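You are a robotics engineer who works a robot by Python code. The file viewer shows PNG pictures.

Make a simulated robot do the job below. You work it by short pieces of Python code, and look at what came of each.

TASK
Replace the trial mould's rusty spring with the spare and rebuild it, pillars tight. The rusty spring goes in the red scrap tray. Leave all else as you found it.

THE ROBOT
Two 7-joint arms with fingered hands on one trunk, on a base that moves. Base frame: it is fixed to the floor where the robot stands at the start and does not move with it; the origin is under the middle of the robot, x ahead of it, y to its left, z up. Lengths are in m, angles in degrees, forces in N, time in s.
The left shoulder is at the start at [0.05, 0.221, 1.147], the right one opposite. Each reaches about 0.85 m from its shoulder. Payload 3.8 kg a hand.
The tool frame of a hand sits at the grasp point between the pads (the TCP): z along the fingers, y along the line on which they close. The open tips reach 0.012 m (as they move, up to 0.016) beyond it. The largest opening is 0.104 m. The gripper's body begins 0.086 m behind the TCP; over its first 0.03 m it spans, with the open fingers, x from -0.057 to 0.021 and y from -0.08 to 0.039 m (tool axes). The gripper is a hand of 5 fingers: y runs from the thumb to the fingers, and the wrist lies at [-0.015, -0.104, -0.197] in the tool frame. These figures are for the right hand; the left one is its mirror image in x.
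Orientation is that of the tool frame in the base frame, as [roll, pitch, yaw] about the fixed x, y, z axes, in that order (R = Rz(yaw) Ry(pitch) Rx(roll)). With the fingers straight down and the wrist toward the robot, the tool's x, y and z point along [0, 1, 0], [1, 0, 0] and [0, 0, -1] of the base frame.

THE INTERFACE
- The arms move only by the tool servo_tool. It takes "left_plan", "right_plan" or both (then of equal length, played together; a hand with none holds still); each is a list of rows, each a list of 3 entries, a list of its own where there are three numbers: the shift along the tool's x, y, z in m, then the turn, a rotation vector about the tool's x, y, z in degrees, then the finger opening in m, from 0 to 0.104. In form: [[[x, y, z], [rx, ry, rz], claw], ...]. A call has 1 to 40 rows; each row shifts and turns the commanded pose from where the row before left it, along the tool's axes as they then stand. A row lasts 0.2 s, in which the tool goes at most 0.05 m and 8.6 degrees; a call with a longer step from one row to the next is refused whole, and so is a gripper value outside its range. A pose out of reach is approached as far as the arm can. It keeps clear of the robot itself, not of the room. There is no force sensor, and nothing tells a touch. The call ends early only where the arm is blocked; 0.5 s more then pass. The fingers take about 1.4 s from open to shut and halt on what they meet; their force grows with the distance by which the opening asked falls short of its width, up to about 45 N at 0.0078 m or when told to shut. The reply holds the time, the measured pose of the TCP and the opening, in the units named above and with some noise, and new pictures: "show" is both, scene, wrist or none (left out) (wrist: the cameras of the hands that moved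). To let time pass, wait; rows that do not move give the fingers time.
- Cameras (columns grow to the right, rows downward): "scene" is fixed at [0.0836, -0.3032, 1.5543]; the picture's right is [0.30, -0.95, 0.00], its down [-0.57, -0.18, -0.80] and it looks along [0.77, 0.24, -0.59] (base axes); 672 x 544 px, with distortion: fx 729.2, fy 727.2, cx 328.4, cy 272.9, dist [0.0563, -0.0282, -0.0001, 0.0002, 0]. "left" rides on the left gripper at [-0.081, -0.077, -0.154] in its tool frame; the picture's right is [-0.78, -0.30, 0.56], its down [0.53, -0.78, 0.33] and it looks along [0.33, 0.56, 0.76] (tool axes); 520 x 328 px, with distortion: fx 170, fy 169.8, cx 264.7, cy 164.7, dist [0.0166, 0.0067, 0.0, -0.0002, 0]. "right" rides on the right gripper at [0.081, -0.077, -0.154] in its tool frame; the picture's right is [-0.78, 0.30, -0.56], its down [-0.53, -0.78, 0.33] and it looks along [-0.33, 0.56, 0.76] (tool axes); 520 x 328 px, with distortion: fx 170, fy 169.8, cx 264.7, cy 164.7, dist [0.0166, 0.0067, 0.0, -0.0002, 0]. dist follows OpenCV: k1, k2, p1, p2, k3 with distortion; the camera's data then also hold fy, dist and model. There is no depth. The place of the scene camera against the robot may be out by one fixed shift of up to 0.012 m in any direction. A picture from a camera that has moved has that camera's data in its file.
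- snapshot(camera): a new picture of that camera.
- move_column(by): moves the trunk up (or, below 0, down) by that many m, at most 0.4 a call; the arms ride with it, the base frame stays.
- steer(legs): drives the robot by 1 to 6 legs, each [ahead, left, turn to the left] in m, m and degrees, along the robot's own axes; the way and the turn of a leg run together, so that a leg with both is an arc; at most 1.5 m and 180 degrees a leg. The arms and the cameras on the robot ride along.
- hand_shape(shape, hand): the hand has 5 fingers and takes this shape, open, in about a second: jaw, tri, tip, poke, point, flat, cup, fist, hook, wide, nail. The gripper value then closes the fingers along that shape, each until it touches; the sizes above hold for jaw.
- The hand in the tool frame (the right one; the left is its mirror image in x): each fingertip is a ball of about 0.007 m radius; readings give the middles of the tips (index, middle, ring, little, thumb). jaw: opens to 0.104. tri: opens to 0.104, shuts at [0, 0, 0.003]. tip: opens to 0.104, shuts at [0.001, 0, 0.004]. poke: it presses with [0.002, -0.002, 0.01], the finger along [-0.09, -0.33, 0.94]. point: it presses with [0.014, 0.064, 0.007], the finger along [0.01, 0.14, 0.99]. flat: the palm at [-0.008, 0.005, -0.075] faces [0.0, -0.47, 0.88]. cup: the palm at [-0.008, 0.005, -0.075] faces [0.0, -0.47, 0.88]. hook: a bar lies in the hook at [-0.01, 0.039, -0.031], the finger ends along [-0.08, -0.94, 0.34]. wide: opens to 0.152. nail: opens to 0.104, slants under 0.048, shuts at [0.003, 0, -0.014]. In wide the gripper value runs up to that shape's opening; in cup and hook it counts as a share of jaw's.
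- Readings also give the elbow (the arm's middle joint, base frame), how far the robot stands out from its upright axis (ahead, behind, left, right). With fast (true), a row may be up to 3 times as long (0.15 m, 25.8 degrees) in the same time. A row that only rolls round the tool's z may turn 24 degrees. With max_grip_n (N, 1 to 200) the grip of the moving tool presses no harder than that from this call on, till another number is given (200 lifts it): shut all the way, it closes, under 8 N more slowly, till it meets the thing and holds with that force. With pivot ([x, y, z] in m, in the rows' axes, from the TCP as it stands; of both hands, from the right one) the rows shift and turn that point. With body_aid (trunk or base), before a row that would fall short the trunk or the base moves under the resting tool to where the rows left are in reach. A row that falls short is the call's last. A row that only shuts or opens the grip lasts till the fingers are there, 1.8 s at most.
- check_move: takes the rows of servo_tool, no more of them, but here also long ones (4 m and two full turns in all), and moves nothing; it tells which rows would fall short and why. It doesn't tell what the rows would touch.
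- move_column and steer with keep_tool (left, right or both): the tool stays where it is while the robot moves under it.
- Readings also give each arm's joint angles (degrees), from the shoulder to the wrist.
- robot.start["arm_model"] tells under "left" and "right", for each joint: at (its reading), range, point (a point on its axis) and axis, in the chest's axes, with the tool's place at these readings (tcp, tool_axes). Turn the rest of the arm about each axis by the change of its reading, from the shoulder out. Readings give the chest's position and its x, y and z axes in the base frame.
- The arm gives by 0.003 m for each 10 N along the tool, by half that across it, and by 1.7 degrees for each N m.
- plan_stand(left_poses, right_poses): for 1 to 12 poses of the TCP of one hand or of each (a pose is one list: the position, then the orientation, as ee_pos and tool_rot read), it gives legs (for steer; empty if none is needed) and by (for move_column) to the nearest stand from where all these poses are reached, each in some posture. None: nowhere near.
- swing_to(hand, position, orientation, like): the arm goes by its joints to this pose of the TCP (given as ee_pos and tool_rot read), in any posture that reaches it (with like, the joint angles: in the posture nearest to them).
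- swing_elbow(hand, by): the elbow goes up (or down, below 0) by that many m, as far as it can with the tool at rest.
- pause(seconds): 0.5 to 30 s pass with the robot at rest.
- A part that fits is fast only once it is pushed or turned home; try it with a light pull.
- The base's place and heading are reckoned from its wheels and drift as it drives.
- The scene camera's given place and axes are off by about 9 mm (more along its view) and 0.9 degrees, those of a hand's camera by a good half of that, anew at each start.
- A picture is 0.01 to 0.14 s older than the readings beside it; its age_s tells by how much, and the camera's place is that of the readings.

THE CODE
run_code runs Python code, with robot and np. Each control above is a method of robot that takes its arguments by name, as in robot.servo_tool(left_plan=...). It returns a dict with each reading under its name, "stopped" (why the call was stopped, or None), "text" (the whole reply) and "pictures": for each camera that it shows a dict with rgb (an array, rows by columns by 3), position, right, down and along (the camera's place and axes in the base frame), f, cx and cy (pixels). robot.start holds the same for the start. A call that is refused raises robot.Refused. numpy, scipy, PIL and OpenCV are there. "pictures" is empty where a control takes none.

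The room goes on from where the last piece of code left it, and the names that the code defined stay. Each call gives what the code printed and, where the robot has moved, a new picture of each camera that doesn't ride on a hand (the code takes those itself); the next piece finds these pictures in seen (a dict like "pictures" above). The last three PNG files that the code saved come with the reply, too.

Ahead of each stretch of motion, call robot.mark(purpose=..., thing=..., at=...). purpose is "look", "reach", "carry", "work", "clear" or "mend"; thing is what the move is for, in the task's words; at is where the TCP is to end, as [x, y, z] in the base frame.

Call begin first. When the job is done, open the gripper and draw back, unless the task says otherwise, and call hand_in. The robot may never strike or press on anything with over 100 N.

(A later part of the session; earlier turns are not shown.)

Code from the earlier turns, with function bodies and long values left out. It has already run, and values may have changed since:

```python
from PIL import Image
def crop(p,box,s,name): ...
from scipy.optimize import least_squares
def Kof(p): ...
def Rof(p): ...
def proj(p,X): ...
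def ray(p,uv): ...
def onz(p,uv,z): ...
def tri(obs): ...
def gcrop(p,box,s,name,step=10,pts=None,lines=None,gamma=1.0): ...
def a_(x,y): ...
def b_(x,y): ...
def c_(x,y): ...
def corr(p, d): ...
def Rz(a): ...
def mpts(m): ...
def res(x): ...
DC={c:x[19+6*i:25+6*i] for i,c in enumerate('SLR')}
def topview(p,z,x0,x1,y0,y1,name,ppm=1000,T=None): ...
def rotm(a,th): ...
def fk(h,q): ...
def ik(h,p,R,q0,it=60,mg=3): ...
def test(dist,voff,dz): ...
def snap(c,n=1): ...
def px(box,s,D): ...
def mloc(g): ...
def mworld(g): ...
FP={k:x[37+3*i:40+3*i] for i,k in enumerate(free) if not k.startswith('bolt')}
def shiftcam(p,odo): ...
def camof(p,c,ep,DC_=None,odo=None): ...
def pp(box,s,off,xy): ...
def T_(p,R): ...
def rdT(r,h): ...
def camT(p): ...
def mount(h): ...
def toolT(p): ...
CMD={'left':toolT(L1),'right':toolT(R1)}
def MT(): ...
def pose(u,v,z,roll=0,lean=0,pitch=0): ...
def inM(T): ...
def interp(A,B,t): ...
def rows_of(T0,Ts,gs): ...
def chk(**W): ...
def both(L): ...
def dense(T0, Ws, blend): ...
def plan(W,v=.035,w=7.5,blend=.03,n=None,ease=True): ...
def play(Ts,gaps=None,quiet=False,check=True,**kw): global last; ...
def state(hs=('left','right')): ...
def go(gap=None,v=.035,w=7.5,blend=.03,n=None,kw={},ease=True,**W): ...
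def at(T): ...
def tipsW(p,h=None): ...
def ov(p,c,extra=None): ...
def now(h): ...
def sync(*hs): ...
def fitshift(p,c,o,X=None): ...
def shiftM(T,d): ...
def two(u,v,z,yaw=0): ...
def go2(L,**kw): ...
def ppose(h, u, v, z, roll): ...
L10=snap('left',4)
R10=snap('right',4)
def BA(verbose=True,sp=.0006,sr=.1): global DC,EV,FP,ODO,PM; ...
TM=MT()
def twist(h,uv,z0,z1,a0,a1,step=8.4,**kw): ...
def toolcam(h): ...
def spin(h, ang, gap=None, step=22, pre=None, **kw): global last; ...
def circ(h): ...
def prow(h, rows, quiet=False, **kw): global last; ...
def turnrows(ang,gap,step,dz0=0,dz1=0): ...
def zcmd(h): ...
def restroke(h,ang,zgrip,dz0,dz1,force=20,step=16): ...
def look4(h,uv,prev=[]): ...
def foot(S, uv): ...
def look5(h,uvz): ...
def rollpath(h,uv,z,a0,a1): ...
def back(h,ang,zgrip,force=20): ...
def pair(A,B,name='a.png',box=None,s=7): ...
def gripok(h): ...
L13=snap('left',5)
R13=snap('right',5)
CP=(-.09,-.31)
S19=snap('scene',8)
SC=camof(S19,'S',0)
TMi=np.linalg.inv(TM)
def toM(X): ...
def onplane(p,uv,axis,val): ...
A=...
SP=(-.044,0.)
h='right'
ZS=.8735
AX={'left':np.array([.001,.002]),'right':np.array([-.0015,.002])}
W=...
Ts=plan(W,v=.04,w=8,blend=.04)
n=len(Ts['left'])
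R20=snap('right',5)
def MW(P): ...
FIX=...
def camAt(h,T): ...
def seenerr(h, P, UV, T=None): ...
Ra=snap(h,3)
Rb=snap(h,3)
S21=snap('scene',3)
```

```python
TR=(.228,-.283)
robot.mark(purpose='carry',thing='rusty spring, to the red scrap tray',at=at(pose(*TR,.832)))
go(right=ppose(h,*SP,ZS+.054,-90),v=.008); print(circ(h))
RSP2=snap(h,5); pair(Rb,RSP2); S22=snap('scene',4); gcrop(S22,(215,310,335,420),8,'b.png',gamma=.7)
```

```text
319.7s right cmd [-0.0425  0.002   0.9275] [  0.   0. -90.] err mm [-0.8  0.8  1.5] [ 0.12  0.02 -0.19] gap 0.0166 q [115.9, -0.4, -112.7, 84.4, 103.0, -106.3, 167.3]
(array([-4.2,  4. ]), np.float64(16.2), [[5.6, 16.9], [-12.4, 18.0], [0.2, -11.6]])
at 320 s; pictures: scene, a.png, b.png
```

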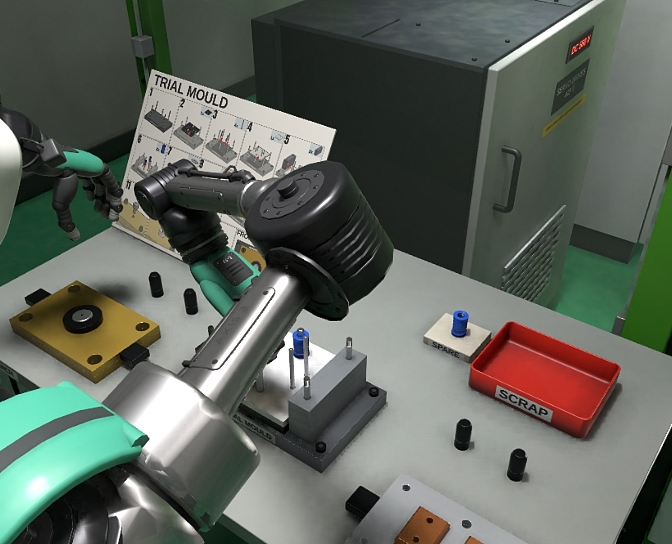

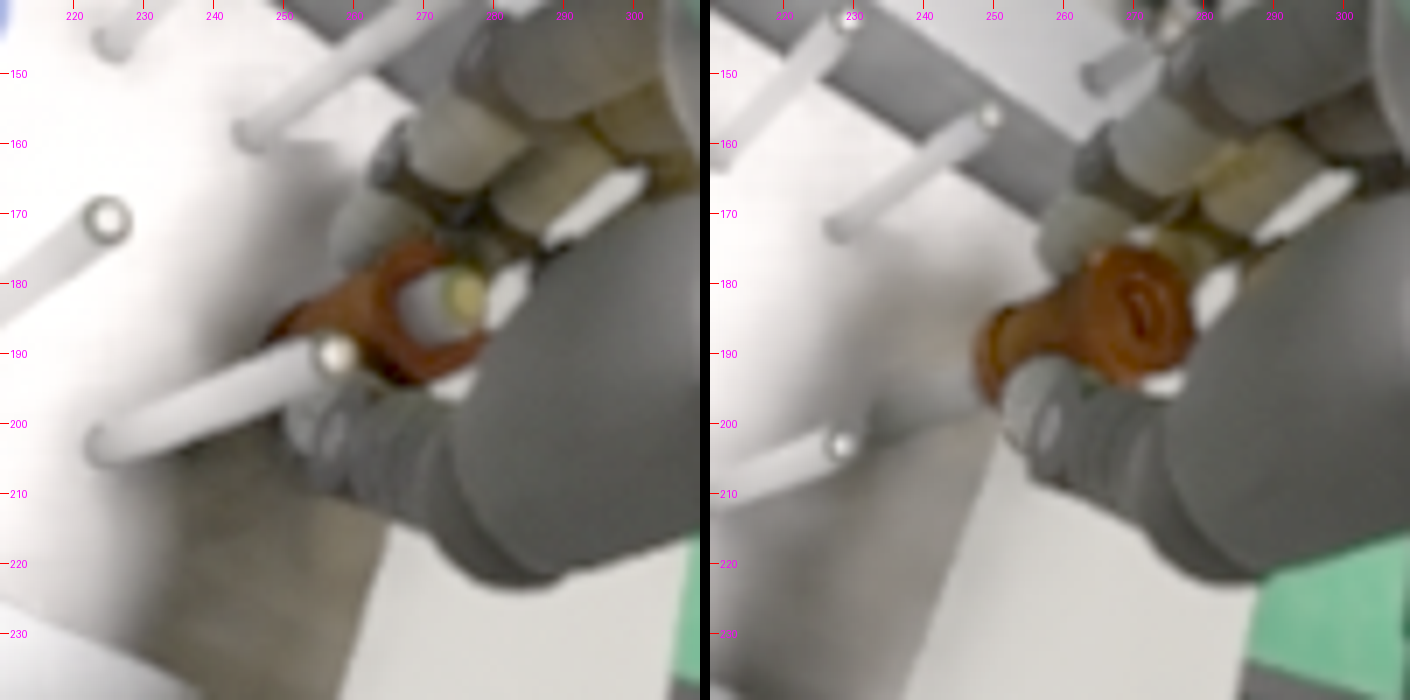

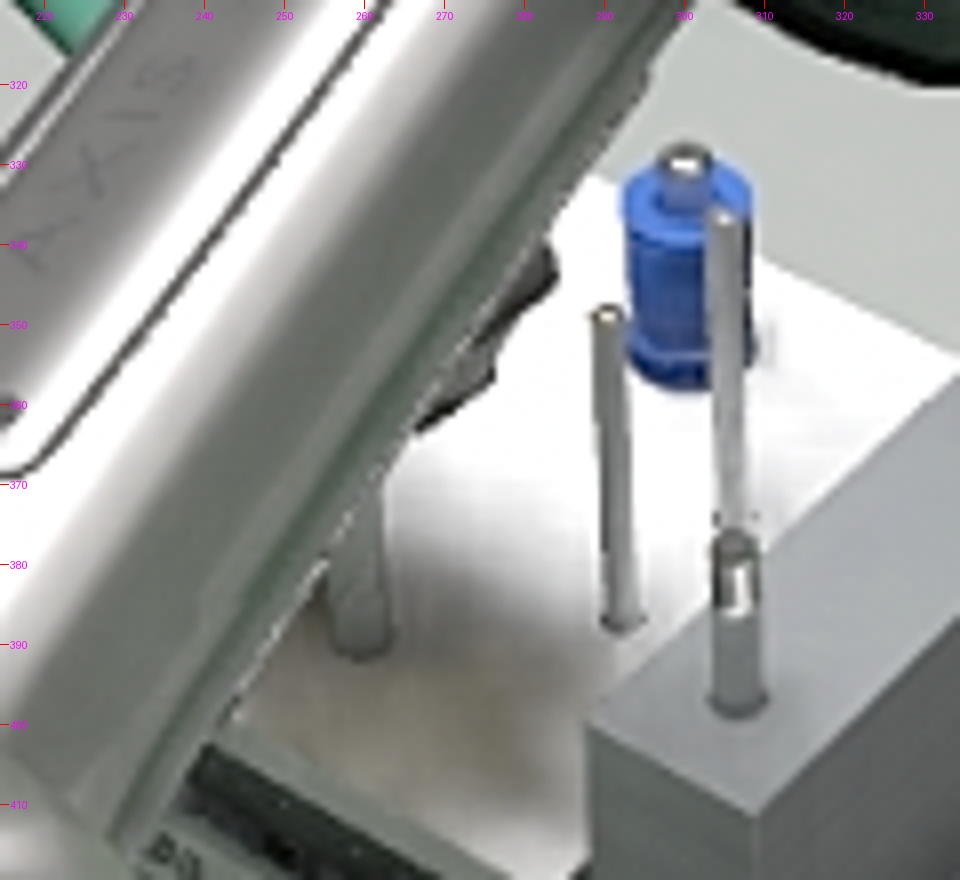

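```python
TR=(.225,-.272); SPARE=(.2502,-.140)
chk(right=[ppose(h,*SP,.97,-85),ppose(h,*TR,.93,5),ppose(h,*TR,.83,10),ppose(h,*TR,.89,10),ppose(h,*SPARE,.89,12),ppose(h,*SPARE,.839,12)])
go(right=[ppose(h,*SP,.975,-88),ppose(h,.1,-.15,.985,-40),ppose(h,*TR,.93,5),ppose(h,*TR,.84,10)],v=.035,w=8.2,blend=.04)
print(circ(h))
Ra=snap(h,3); S23=snap('scene',3)
Image.fromarray(Ra['rgb']).resize((1300,820),Image.LANCZOS).save('r.png'); gcrop(S23,(420,280,640,450),5,'b.png',gamma=.7)
```

```text
every row is in reach
right fingertips at the last pose, as now bent (base frame): [[0.951, -0.22, 0.835], [0.95, -0.238, 0.835], [0.944, -0.253, 0.839], [0.944, -0.269, 0.851], [0.922, -0.223, 0.837]]
323.4s right cmd [ 0.2228 -0.2709  0.84  ] [ 0.  0. 10.] err mm [-1.4 -1.6  0.9] [ 0.08  0.12 -0.54] gap 0.0166 q [98.9, 35.6, -113.9, 56.0, 96.3, -34.8, 12.6]
(array([-2.6,  3.2]), np.float64(16.0), [[5.6, 16.9], [-9.5, 17.6], [2.0, -12.1]])
at 323 s; pictures: scene, r.png, b.png
```

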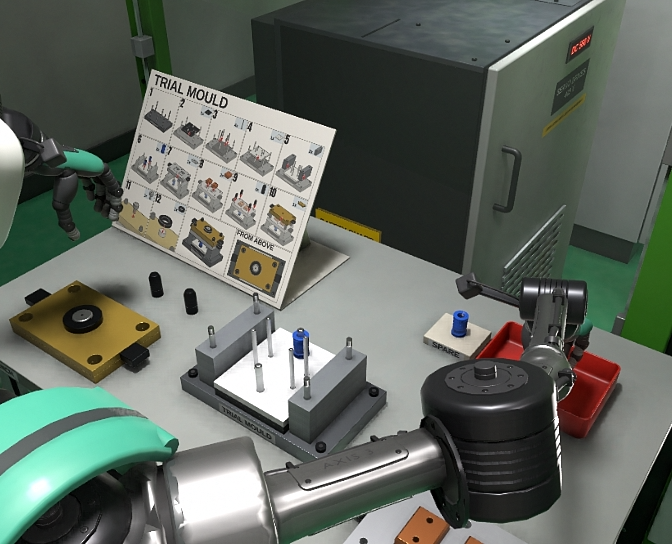

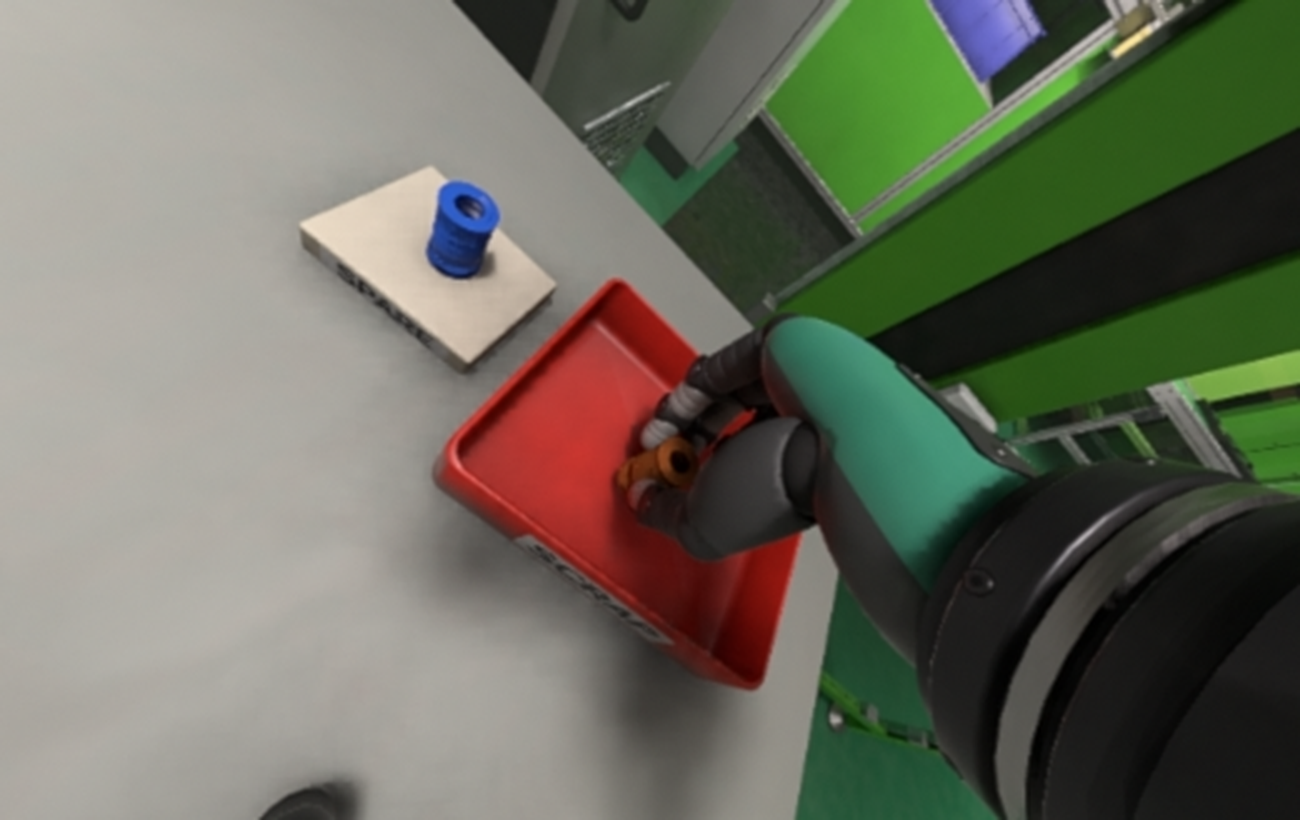

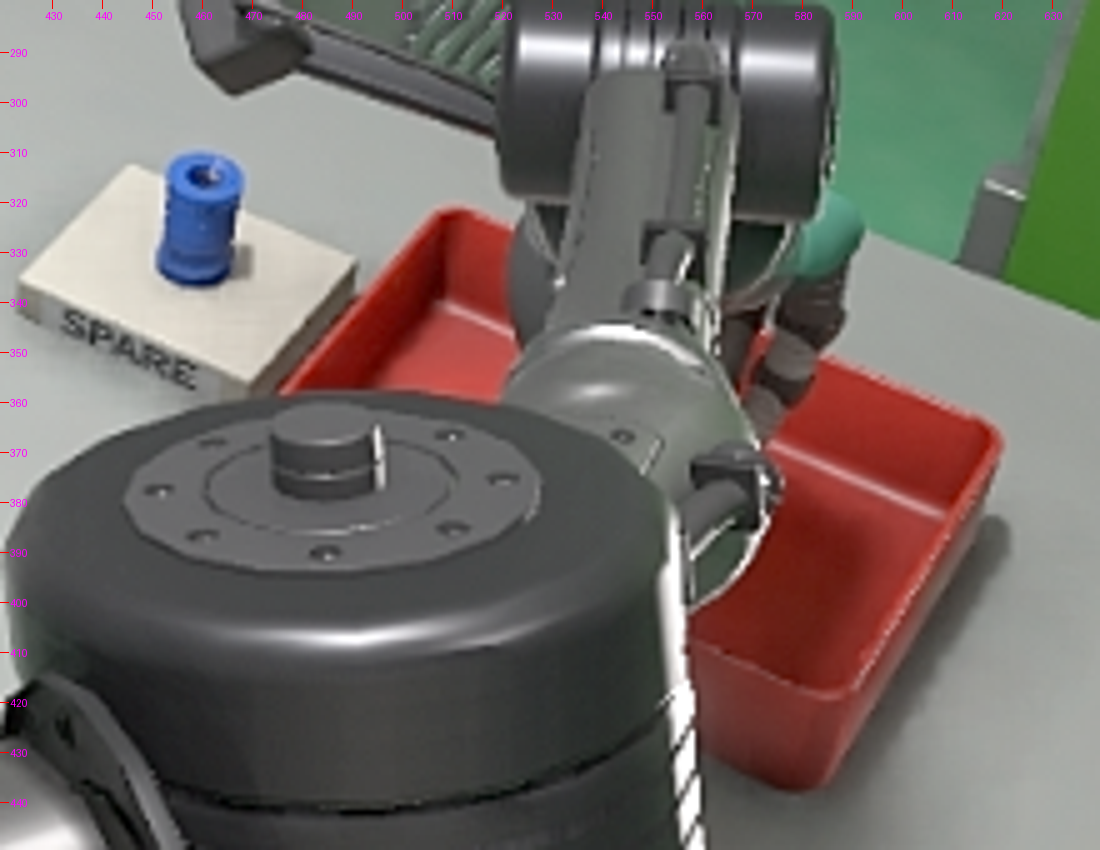

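```python
go(right=ppose(h,*TR,.829,10),v=.004)
robot.mark(purpose='clear',thing='rusty spring',at=at(pose(*TR,.89)))
prow(h,[(0,0,.04)])
Rb=snap(h,2)
robot.mark(purpose='reach',thing='spare spring',at=at(pose(*SPARE,.839)))
go(right=[ppose(h,*TR,.895,10),ppose(h,*SPARE,.895,12),ppose(h,*SPARE,.875,12)],v=.03,blend=.025)
R24=snap(h,5); pair(Ra,Rb,'b.png')
gcrop(R24,(190,130,340,260),8,'a.png',gamma=.8,pts=proj(camAt(h,CMD[h]),MW([(*SPARE,.852),(*SPARE,.8148)]+[toM(FP[k]) for k in FP if 'block' in k])))
```

```text
324.7s right cmd [ 0.2228 -0.2709  0.829 ] [ 0.  0. 10.] err mm [-1.   0.3 -0.7] [-0.06  0.22 -0.52] gap 0.0168 q [97.4, 35.1, -113.7, 55.0, 95.9, -33.7, 12.6]
326.1s right cmd [ 0.2228 -0.2709  0.829 ] [ 0.  0. 10.] err mm [-0.6  0.2 -0.9] [-0.05  0.24 -0.53] gap 0.0396 q [97.3, 34.9, -113.6, 54.7, 96.1, -33.8, 12.4]
328.1s right cmd [ 0.2479 -0.1389  0.875 ] [ 0.  0. 12.] err mm [-1.  -0.5 -1.5] [ 0.02  0.23 -0.27] gap 0.0397 q [99.4, 18.1, -111.5, 46.3, 93.6, -40.5, 20.3]
at 328 s; pictures: scene, b.png, a.png
```

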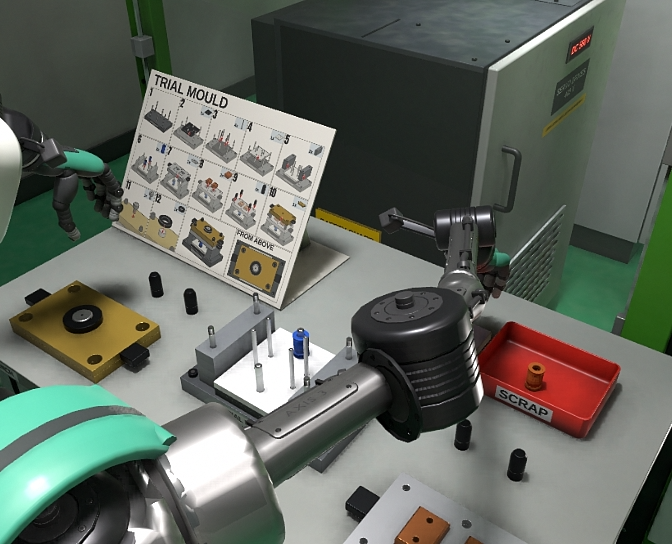

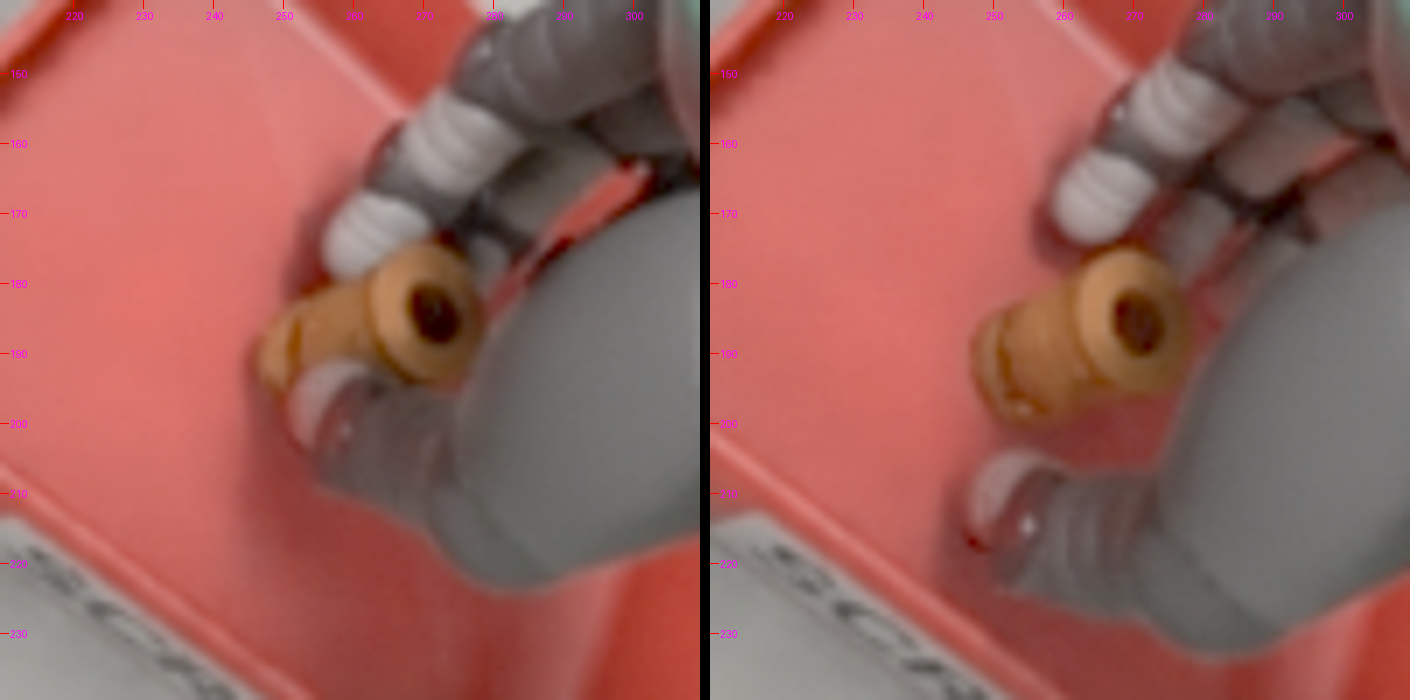

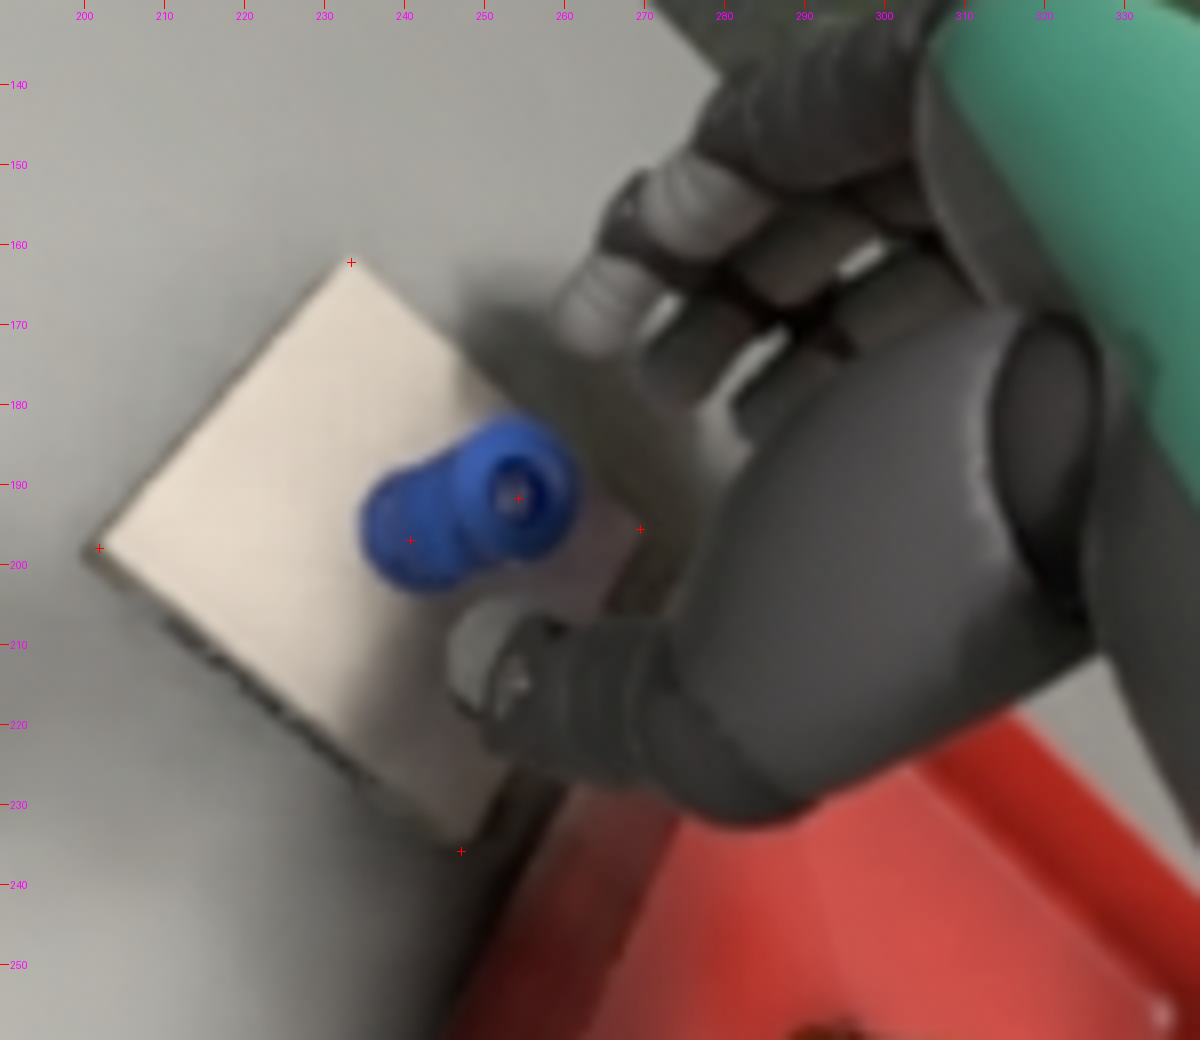

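```python
c=onplane(camAt(h,CMD[h]),pp((190,130),8,(0,0),(517,489)),2,.8515); print(c)
SPARE=(.2512,-.140); AX['right']=np.array([-.0015,.0025])
go(right=ppose(h,*SPARE,.8395,12),v=.012)
Ra=snap(h,2)
prow(h,[(0,0,0)],max_grip_n=15); print(circ(h))
Rb=snap(h,3); pair(Ra,Rb)
```

```text
[ 0.2516 -0.1392  0.8515]
329.4s right cmd [ 0.2484 -0.1391  0.8395] [ 0.  0. 12.] err mm [-1.5 -0.  -1.8] [ 0.19  0.26 -0.28] gap 0.0397 q [97.3, 16.7, -114.5, 44.2, 95.4, -36.8, 19.9]
331.2s right cmd [ 0.2484 -0.1391  0.8395] [ 0.  0. 12.] err mm [-1.6 -0.2 -1.3] [ 0.21  0.26 -0.3 ] gap 0.015 q [97.2, 16.7, -114.5, 44.1, 95.4, -36.8, 19.8]
(array([1., 1.]), np.float64(16.0), [[6.2, 16.2], [-10.5, 12.2], [0.9, -15.0]])
at 331 s; pictures: scene, a.png
```

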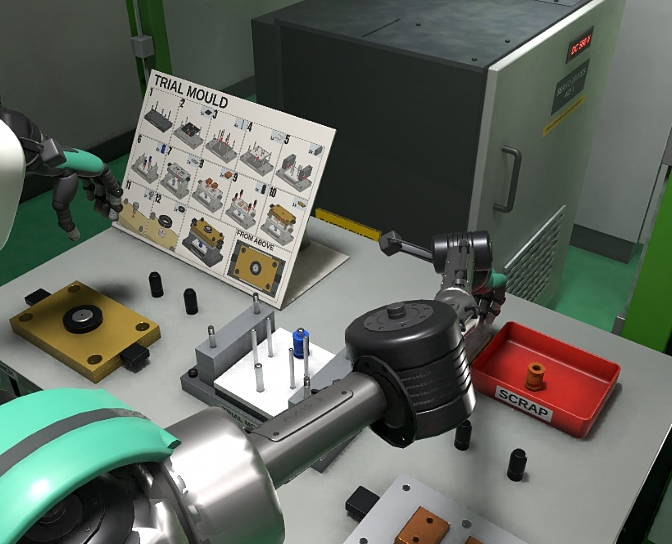

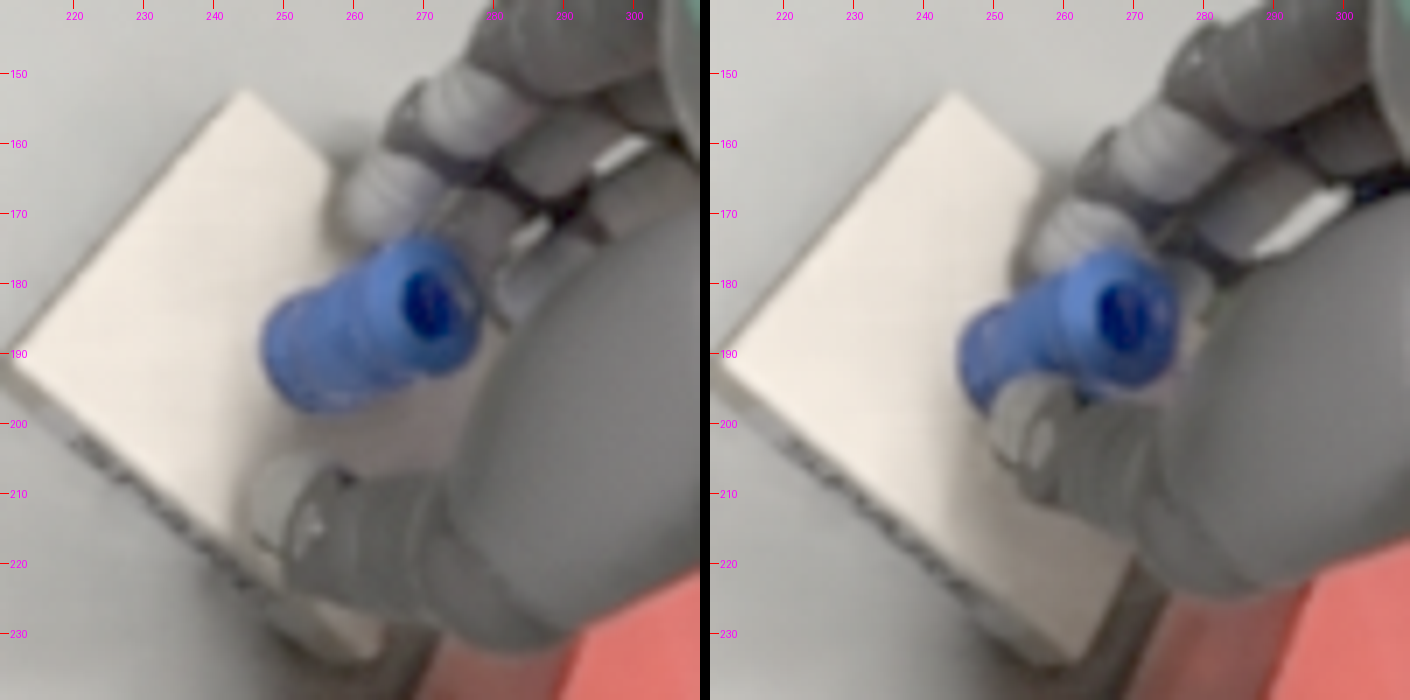

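```python
robot.mark(purpose='carry',thing='spare spring, onto the front pin',at=at(pose(*SP,ZS)))
go(right=ppose(h,*SPARE,.882,12),v=.01)
Ra=snap(h,2)
gcrop(Ra,(190,130,340,260),6,'b.png',gamma=.8)
AX['right']=np.array([.0005,.0015])
go(right=[ppose(h,.23,-.13,.97,0),ppose(h,.02,-.03,.99,-70),ppose(h,*SP,.975,-90),ppose(h,*SP,.9275,-90)],v=.03,w=8.2,blend=.035); print(circ(h))
R25=snap(h,8); pair(RSP2,R25,box=(220,150,290,220),s=10)
S25=snap('scene',4); gcrop(S25,(215,310,335,420),8,'c.png',gamma=.7)
```

```text
333.0s right cmd [ 0.2484 -0.1391  0.882 ] [ 0.  0. 12.] err mm [-0.1 -1.5 -0.9] [ 0.06  0.19 -0.34] gap 0.0147 q [101.3, 18.5, -112.7, 47.3, 94.8, -41.0, 20.6]
336.8s right cmd [-0.0445  0.0015  0.9275] [  0.   0. -90.] err mm [ 1.  -0.4 -0.8] [ 0.21 -0.09 -0.42] gap 0.0127 q [119.2, -1.7, -116.1, 84.9, 106.7, -103.3, 167.0]
(array([0.3, 0.1]), np.float64(15.7), [[6.3, 14.6], [-10.8, 11.2], [1.0, -15.6]])
at 337 s; pictures: scene, b.png, a.png, c.png
```

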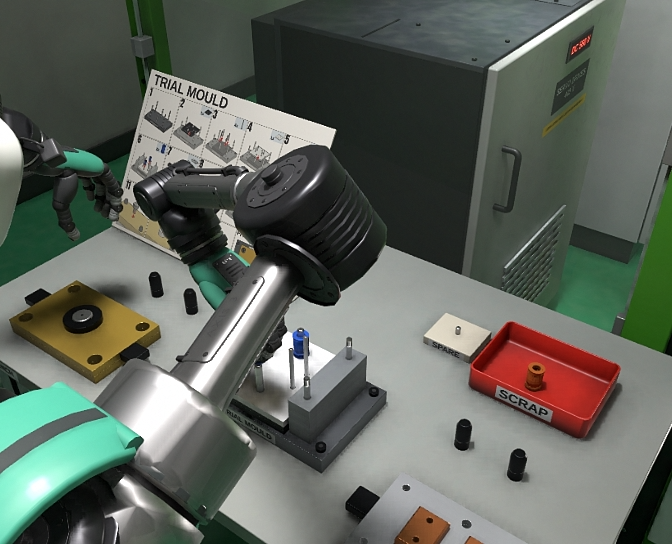

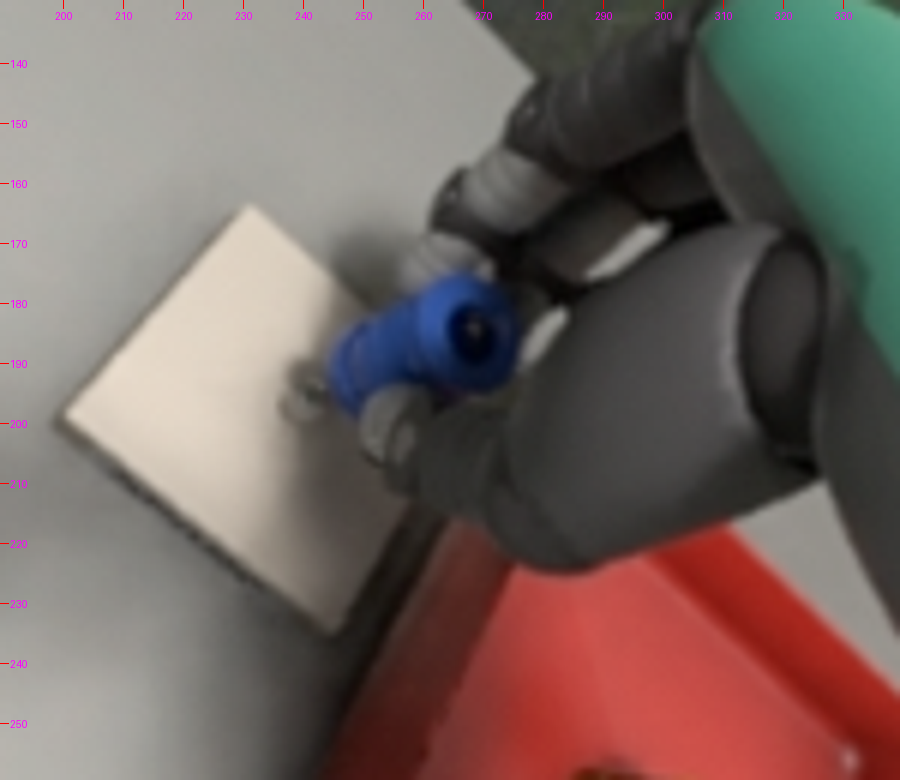

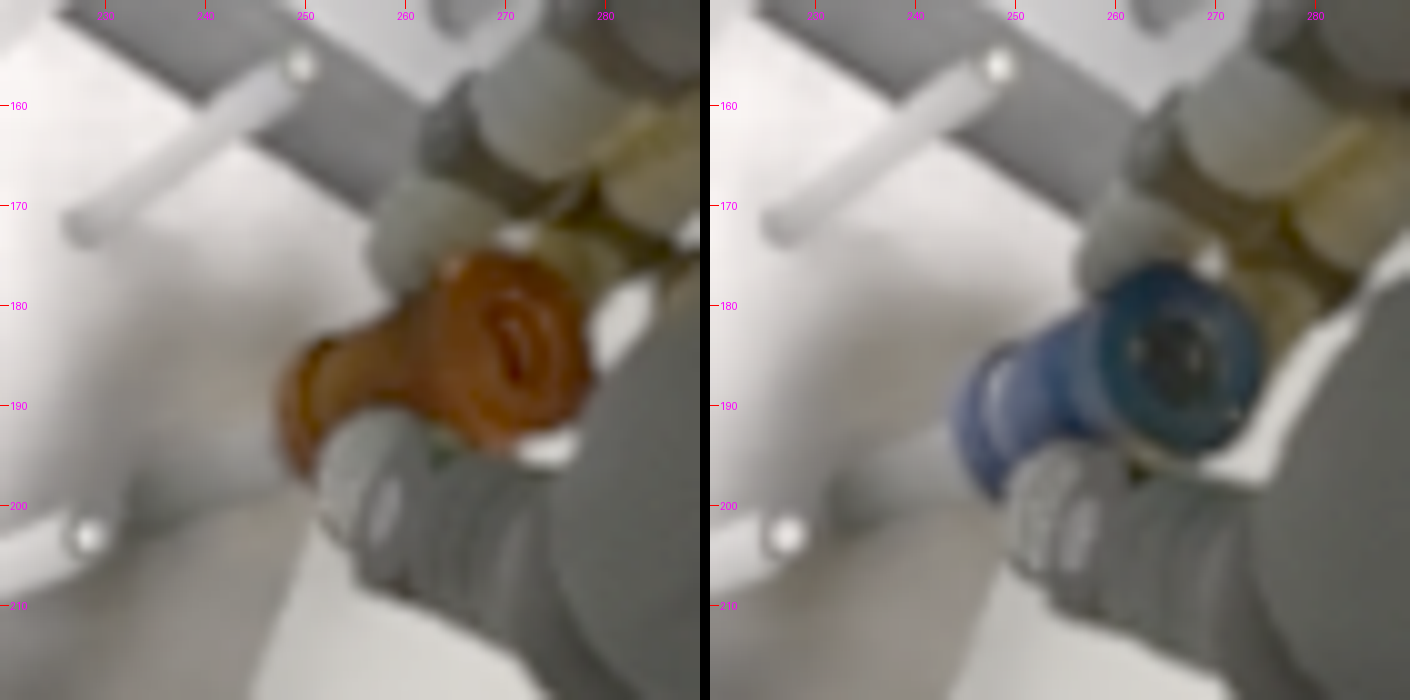

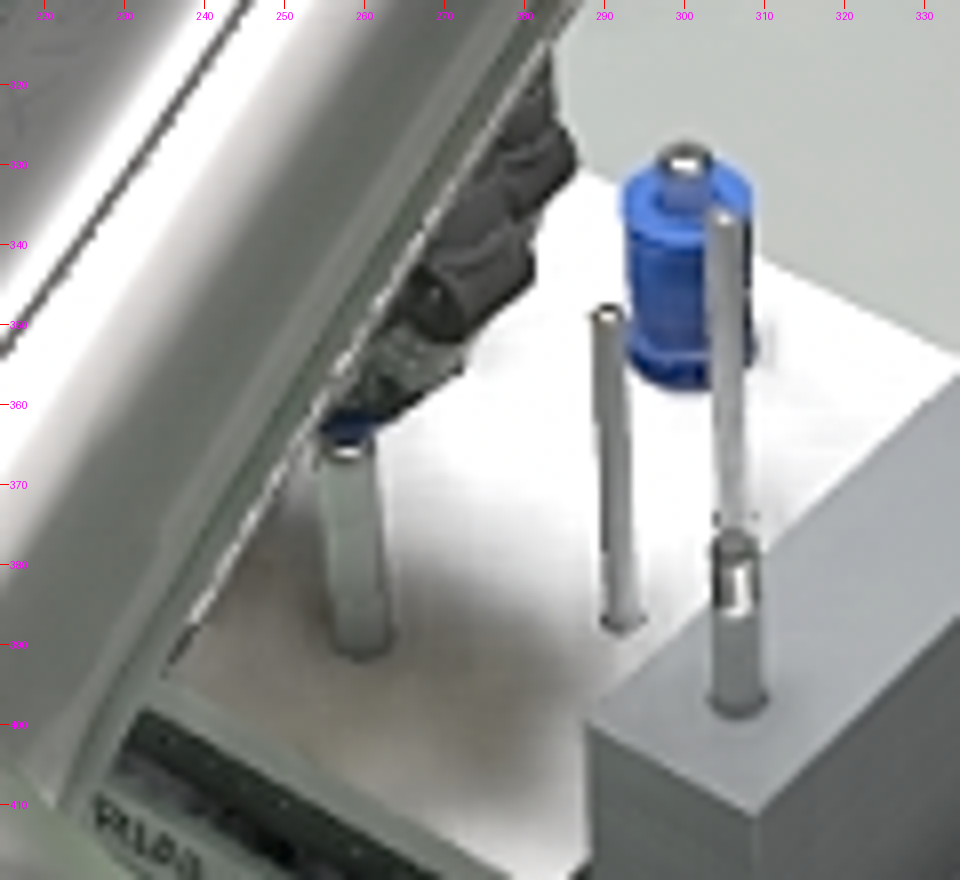

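```python
def circ3(c,r,n=48,axis=None):
    t=np.linspace(0,2*np.pi,n+1); return np.c_[c[0]+r*np.cos(t),c[1]+r*np.sin(t),np.full(n+1,c[2])]
def blob(p,uv,rad=3,bright=True):
    u,v=int(round(uv[0])),int(round(uv[1])); w=p['f32'][v-rad:v+rad+1,u-rad:u+rad+1].mean(2)
    w=w if bright else -w; w=np.clip(w-(w.max()+np.median(w))/2,0,None); yy,xx=np.mgrid[-rad:rad+1,-rad:rad+1]
    return np.array([u+(w*xx).sum()/w.sum(),v+(w*yy).sum()/w.sum()])
def fitcirc(cam,pts,z,r,c0=(0,0)):
    P=np.array([onz(cam,a,z)[:2] for a in pts])
    if r is None:
        s=least_squares(lambda c:np.linalg.norm(P-c[:2],axis=1)-c[2],[*P.mean(0),.01],x_scale=.001)
    else: s=least_squares(lambda c:np.linalg.norm(P-c,axis=1)-r,c0,x_scale=.001)
    return np.round(s.x*1000,2),np.round(s.fun*1000,1)
tc=toolcam('right'); q=lambda L,o=0:[pp((220,150),10,(o,0),a) for a in L]
for z in(-.0115,-.010):
    print('spare top',z,fitcirc(tc,q([(1165,260),(1262,365),(1192,459),(1099,350),(1232,288),(1243,432),(1120,418),(1118,285)],710),z,None), onz(tc,q([(1178,357)],710)[0],z))
    print('rusty top',z,fitcirc(tc,q([(490,247),(596,355),(510,448),(426,340),(562,275)]),z,None),onz(tc,q([(512,348)])[0],z))
for z in(.0245,.026):
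    print('spare bot',z,fitcirc(tc,q([(948,420),(985,492),(985,352),(960,465),(957,382)],710),z,.0105))
    print('rusty bot',z,fitcirc(tc,q([(272,405),(305,480),(315,340),(283,450),(283,368)]),z,.0105))
for p,T in((RSP2,None),(R25,CMD[h])):
    T=T if T is not None else pose(-.0425,.002,.9275,-90)
    idx=[1,2,3,4,5,8]; UV=[blob(p,a) for a in proj(camAt(h,shiftM(T,(0,.001,0))),MW(FIX[idx]))]
    print(seenerr(h,FIX[idx],UV,T))
gcrop(R25,(170,120,300,230),9,'a.png',gamma=.8,pts=UV)
```

```text
spare top -0.0115 (array([ 2.79, -0.25, 10.99]), array([-0. , -0.2,  0.1, -0.2,  0.4, -0.3,  0.3, -0.2])) [ 0.0034 -0.0006 -0.0115]
rusty top -0.0115 (array([-1.66,  3.8 , 11.68]), array([-0.2, -0.1, -0.1,  0.1,  0.2])) [-0.0015  0.0034 -0.0115]
spare top -0.01 (array([ 2.01,  0.62, 11.11]), array([-0. , -0.2,  0.1, -0.2,  0.4, -0.3,  0.3, -0.2])) [ 0.0026  0.0003 -0.01  ]
rusty top -0.01 (array([-2.49,  4.71, 11.8 ]), array([-0.2, -0.1, -0.1,  0.1,  0.2])) [-0.0023  0.0043 -0.01  ]
spare bot 0.0245 (array([2.02, 0.03]), array([ 0.1, -0.2, -0.1,  0.1, -0. ]))
rusty bot 0.0245 (array([-1.63,  3.39]), array([ 0.1, -0. , -0.1, -0.1, -0. ]))
spare bot 0.026 (array([1.48, 0.69]), array([ 0.1, -0.2, -0.1,  0.1, -0. ]))
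rusty bot 0.026 (array([-2.2 ,  4.08]), array([ 0.1, -0. , -0. , -0.1, -0. ]))
(array([0.4, 1.2, 1.2]), np.float64(0.72))
(array([0.5, 1.2, 1.6]), np.float64(0.98))
at 337 s; pictures: a.png
```

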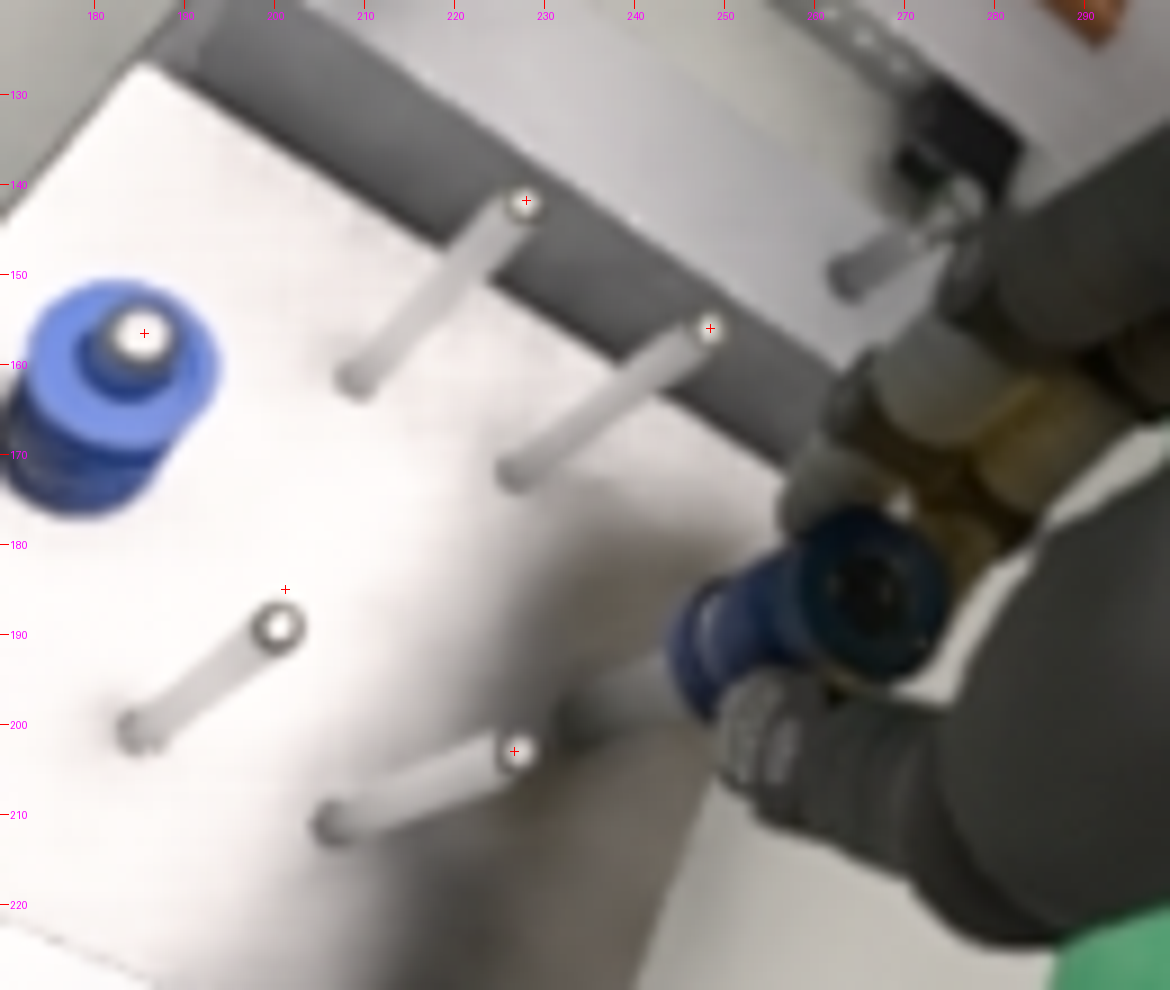

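```python
S25=snap('scene',8)
Tt=shiftM(CMD[h],(0.0002,.0013,0))
ims=Image.new('RGB',(1400,700))
for i,c in enumerate(((.00202,.00003,.0245),(.00148,.0007,.026))):
    Pw=circ3(c,.0108)@Tt[:3,:3].T+Tt[:3,3]; print(toM(Pw[:-1].mean(0)),proj(SC,Pw)[:,1].max())
    ims.paste(gcrop(S25,(243,345,278,380),20,None,gamma=.6,step=5,lines=[proj(SC,Pw),proj(SC,MW(circ3((-.044,0,.8952),.003)))]),(700*i,0))
ims.save('a.png')
```

```text
[-0.0423  0.0028  0.903 ] 364.08011466920317
[-0.0428  0.0021  0.9015] 365.391964780026
at 337 s; pictures: a.png
```

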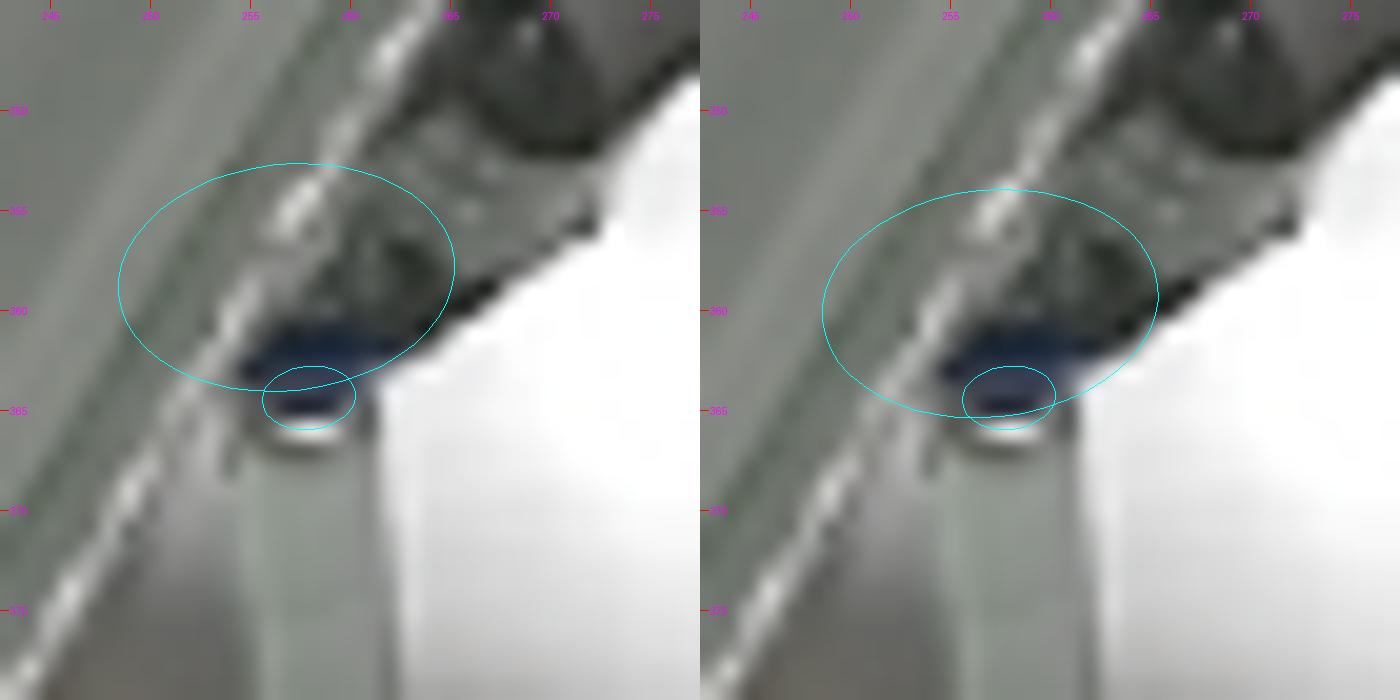

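```python
AX['right']=np.array([.0021,-.0013])
play({h:[ppose(h,*SP,z,-90) for z in(.926,.924,.921,.917,.913,.909)]}); print(circ(h))
R26=snap(h,4); pair(R25,R26,box=(220,150,290,220),s=10)
S26=snap('scene',4); gcrop(S26,(235,340,295,400),12,'c.png',gamma=.7)
```

```text
338.5s right cmd [-0.0461 -0.0013  0.909 ] [  0.   0. -90.] err mm [0.4 1.8 0.2] [ 0.05  0.01 -0.23] gap 0.0127 q [117.5, -1.8, -117.1, 85.4, 105.5, -101.8, 167.9]
(array([0.3, 0.1]), np.float64(15.7), [[6.3, 14.6], [-10.8, 11.2], [1.0, -15.6]])
at 338 s; pictures: scene, a.png, c.png
```

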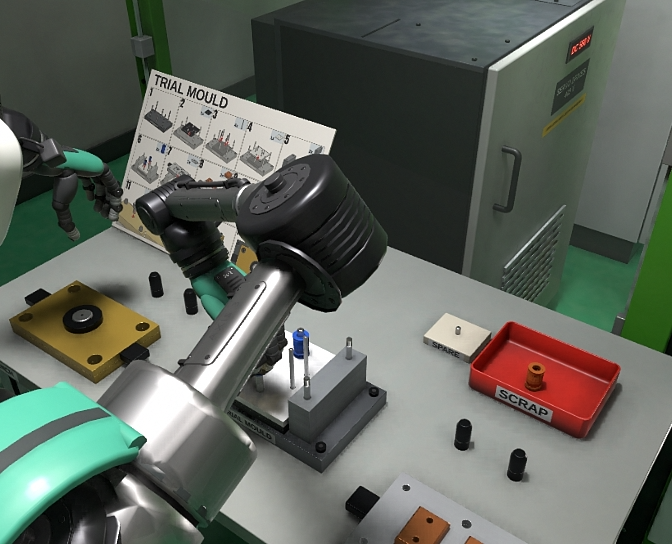

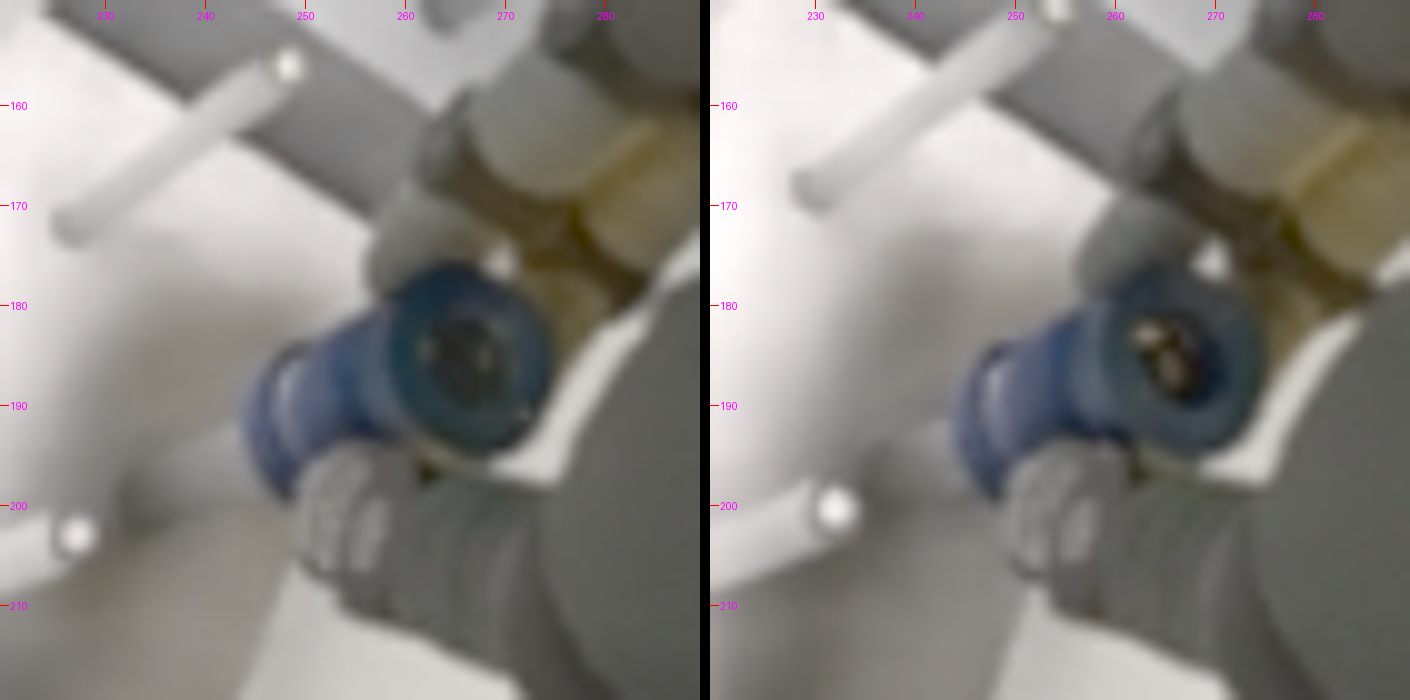

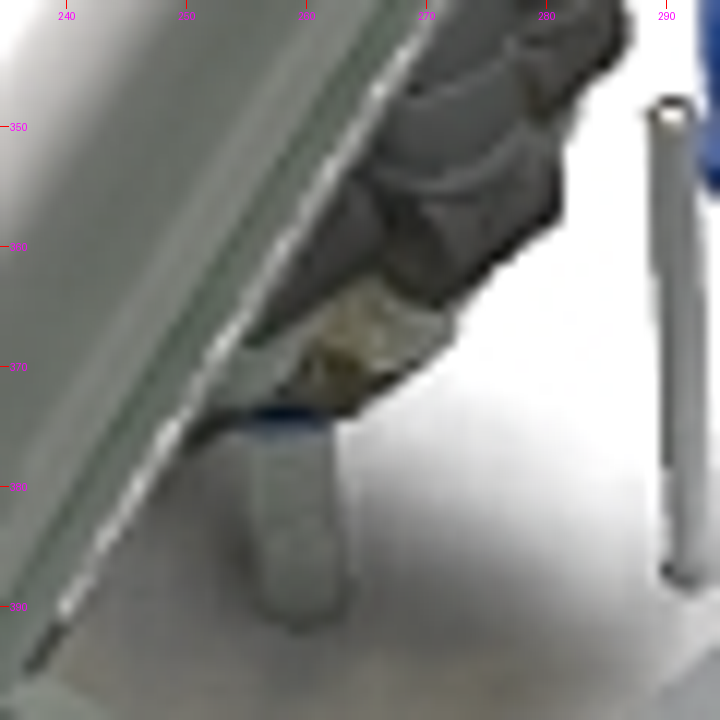

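```python
go(right=ppose(h,*SP,.879,-90),v=.008)
go(right=ppose(h,*SP,.872,-90),v=.003); print(circ(h))
R27=snap(h,4)
robot.mark(purpose='clear',thing='spare spring',at=at(pose(*SP,.95)))
prow(h,[(0,0,.04)])
R28=snap(h,4); pair(R27,R28,box=(220,150,290,220),s=10)
```

```text
339.9s right cmd [-0.0461 -0.0013  0.879 ] [  0.   0. -90.] err mm [-0.1  0.4  0.1] [ 0.13  0.01 -0.25] gap 0.0129 q [112.2, -1.5, -116.3, 84.5, 100.7, -102.1, 169.3]
340.8s right cmd [-0.0461 -0.0013  0.872 ] [  0.   0. -90.] err mm [0.2 1.1 1.7] [ 0.22 -0.04 -0.34] gap 0.0129 q [111.4, -1.8, -116.7, 84.2, 100.3, -101.6, 169.5]
(array([0.3, 0.1]), np.float64(15.7), [[6.3, 14.6], [-10.8, 11.2], [1.0, -15.6]])
342.2s right cmd [-0.0461 -0.0013  0.872 ] [  0.   0. -90.] err mm [ 0.7  0.9 -0.9] [ 0.17 -0.01 -0.36] gap 0.039 q [111.3, -1.8, -116.7, 84.1, 100.2, -101.5, 169.4]
at 342 s; pictures: scene, a.png
```

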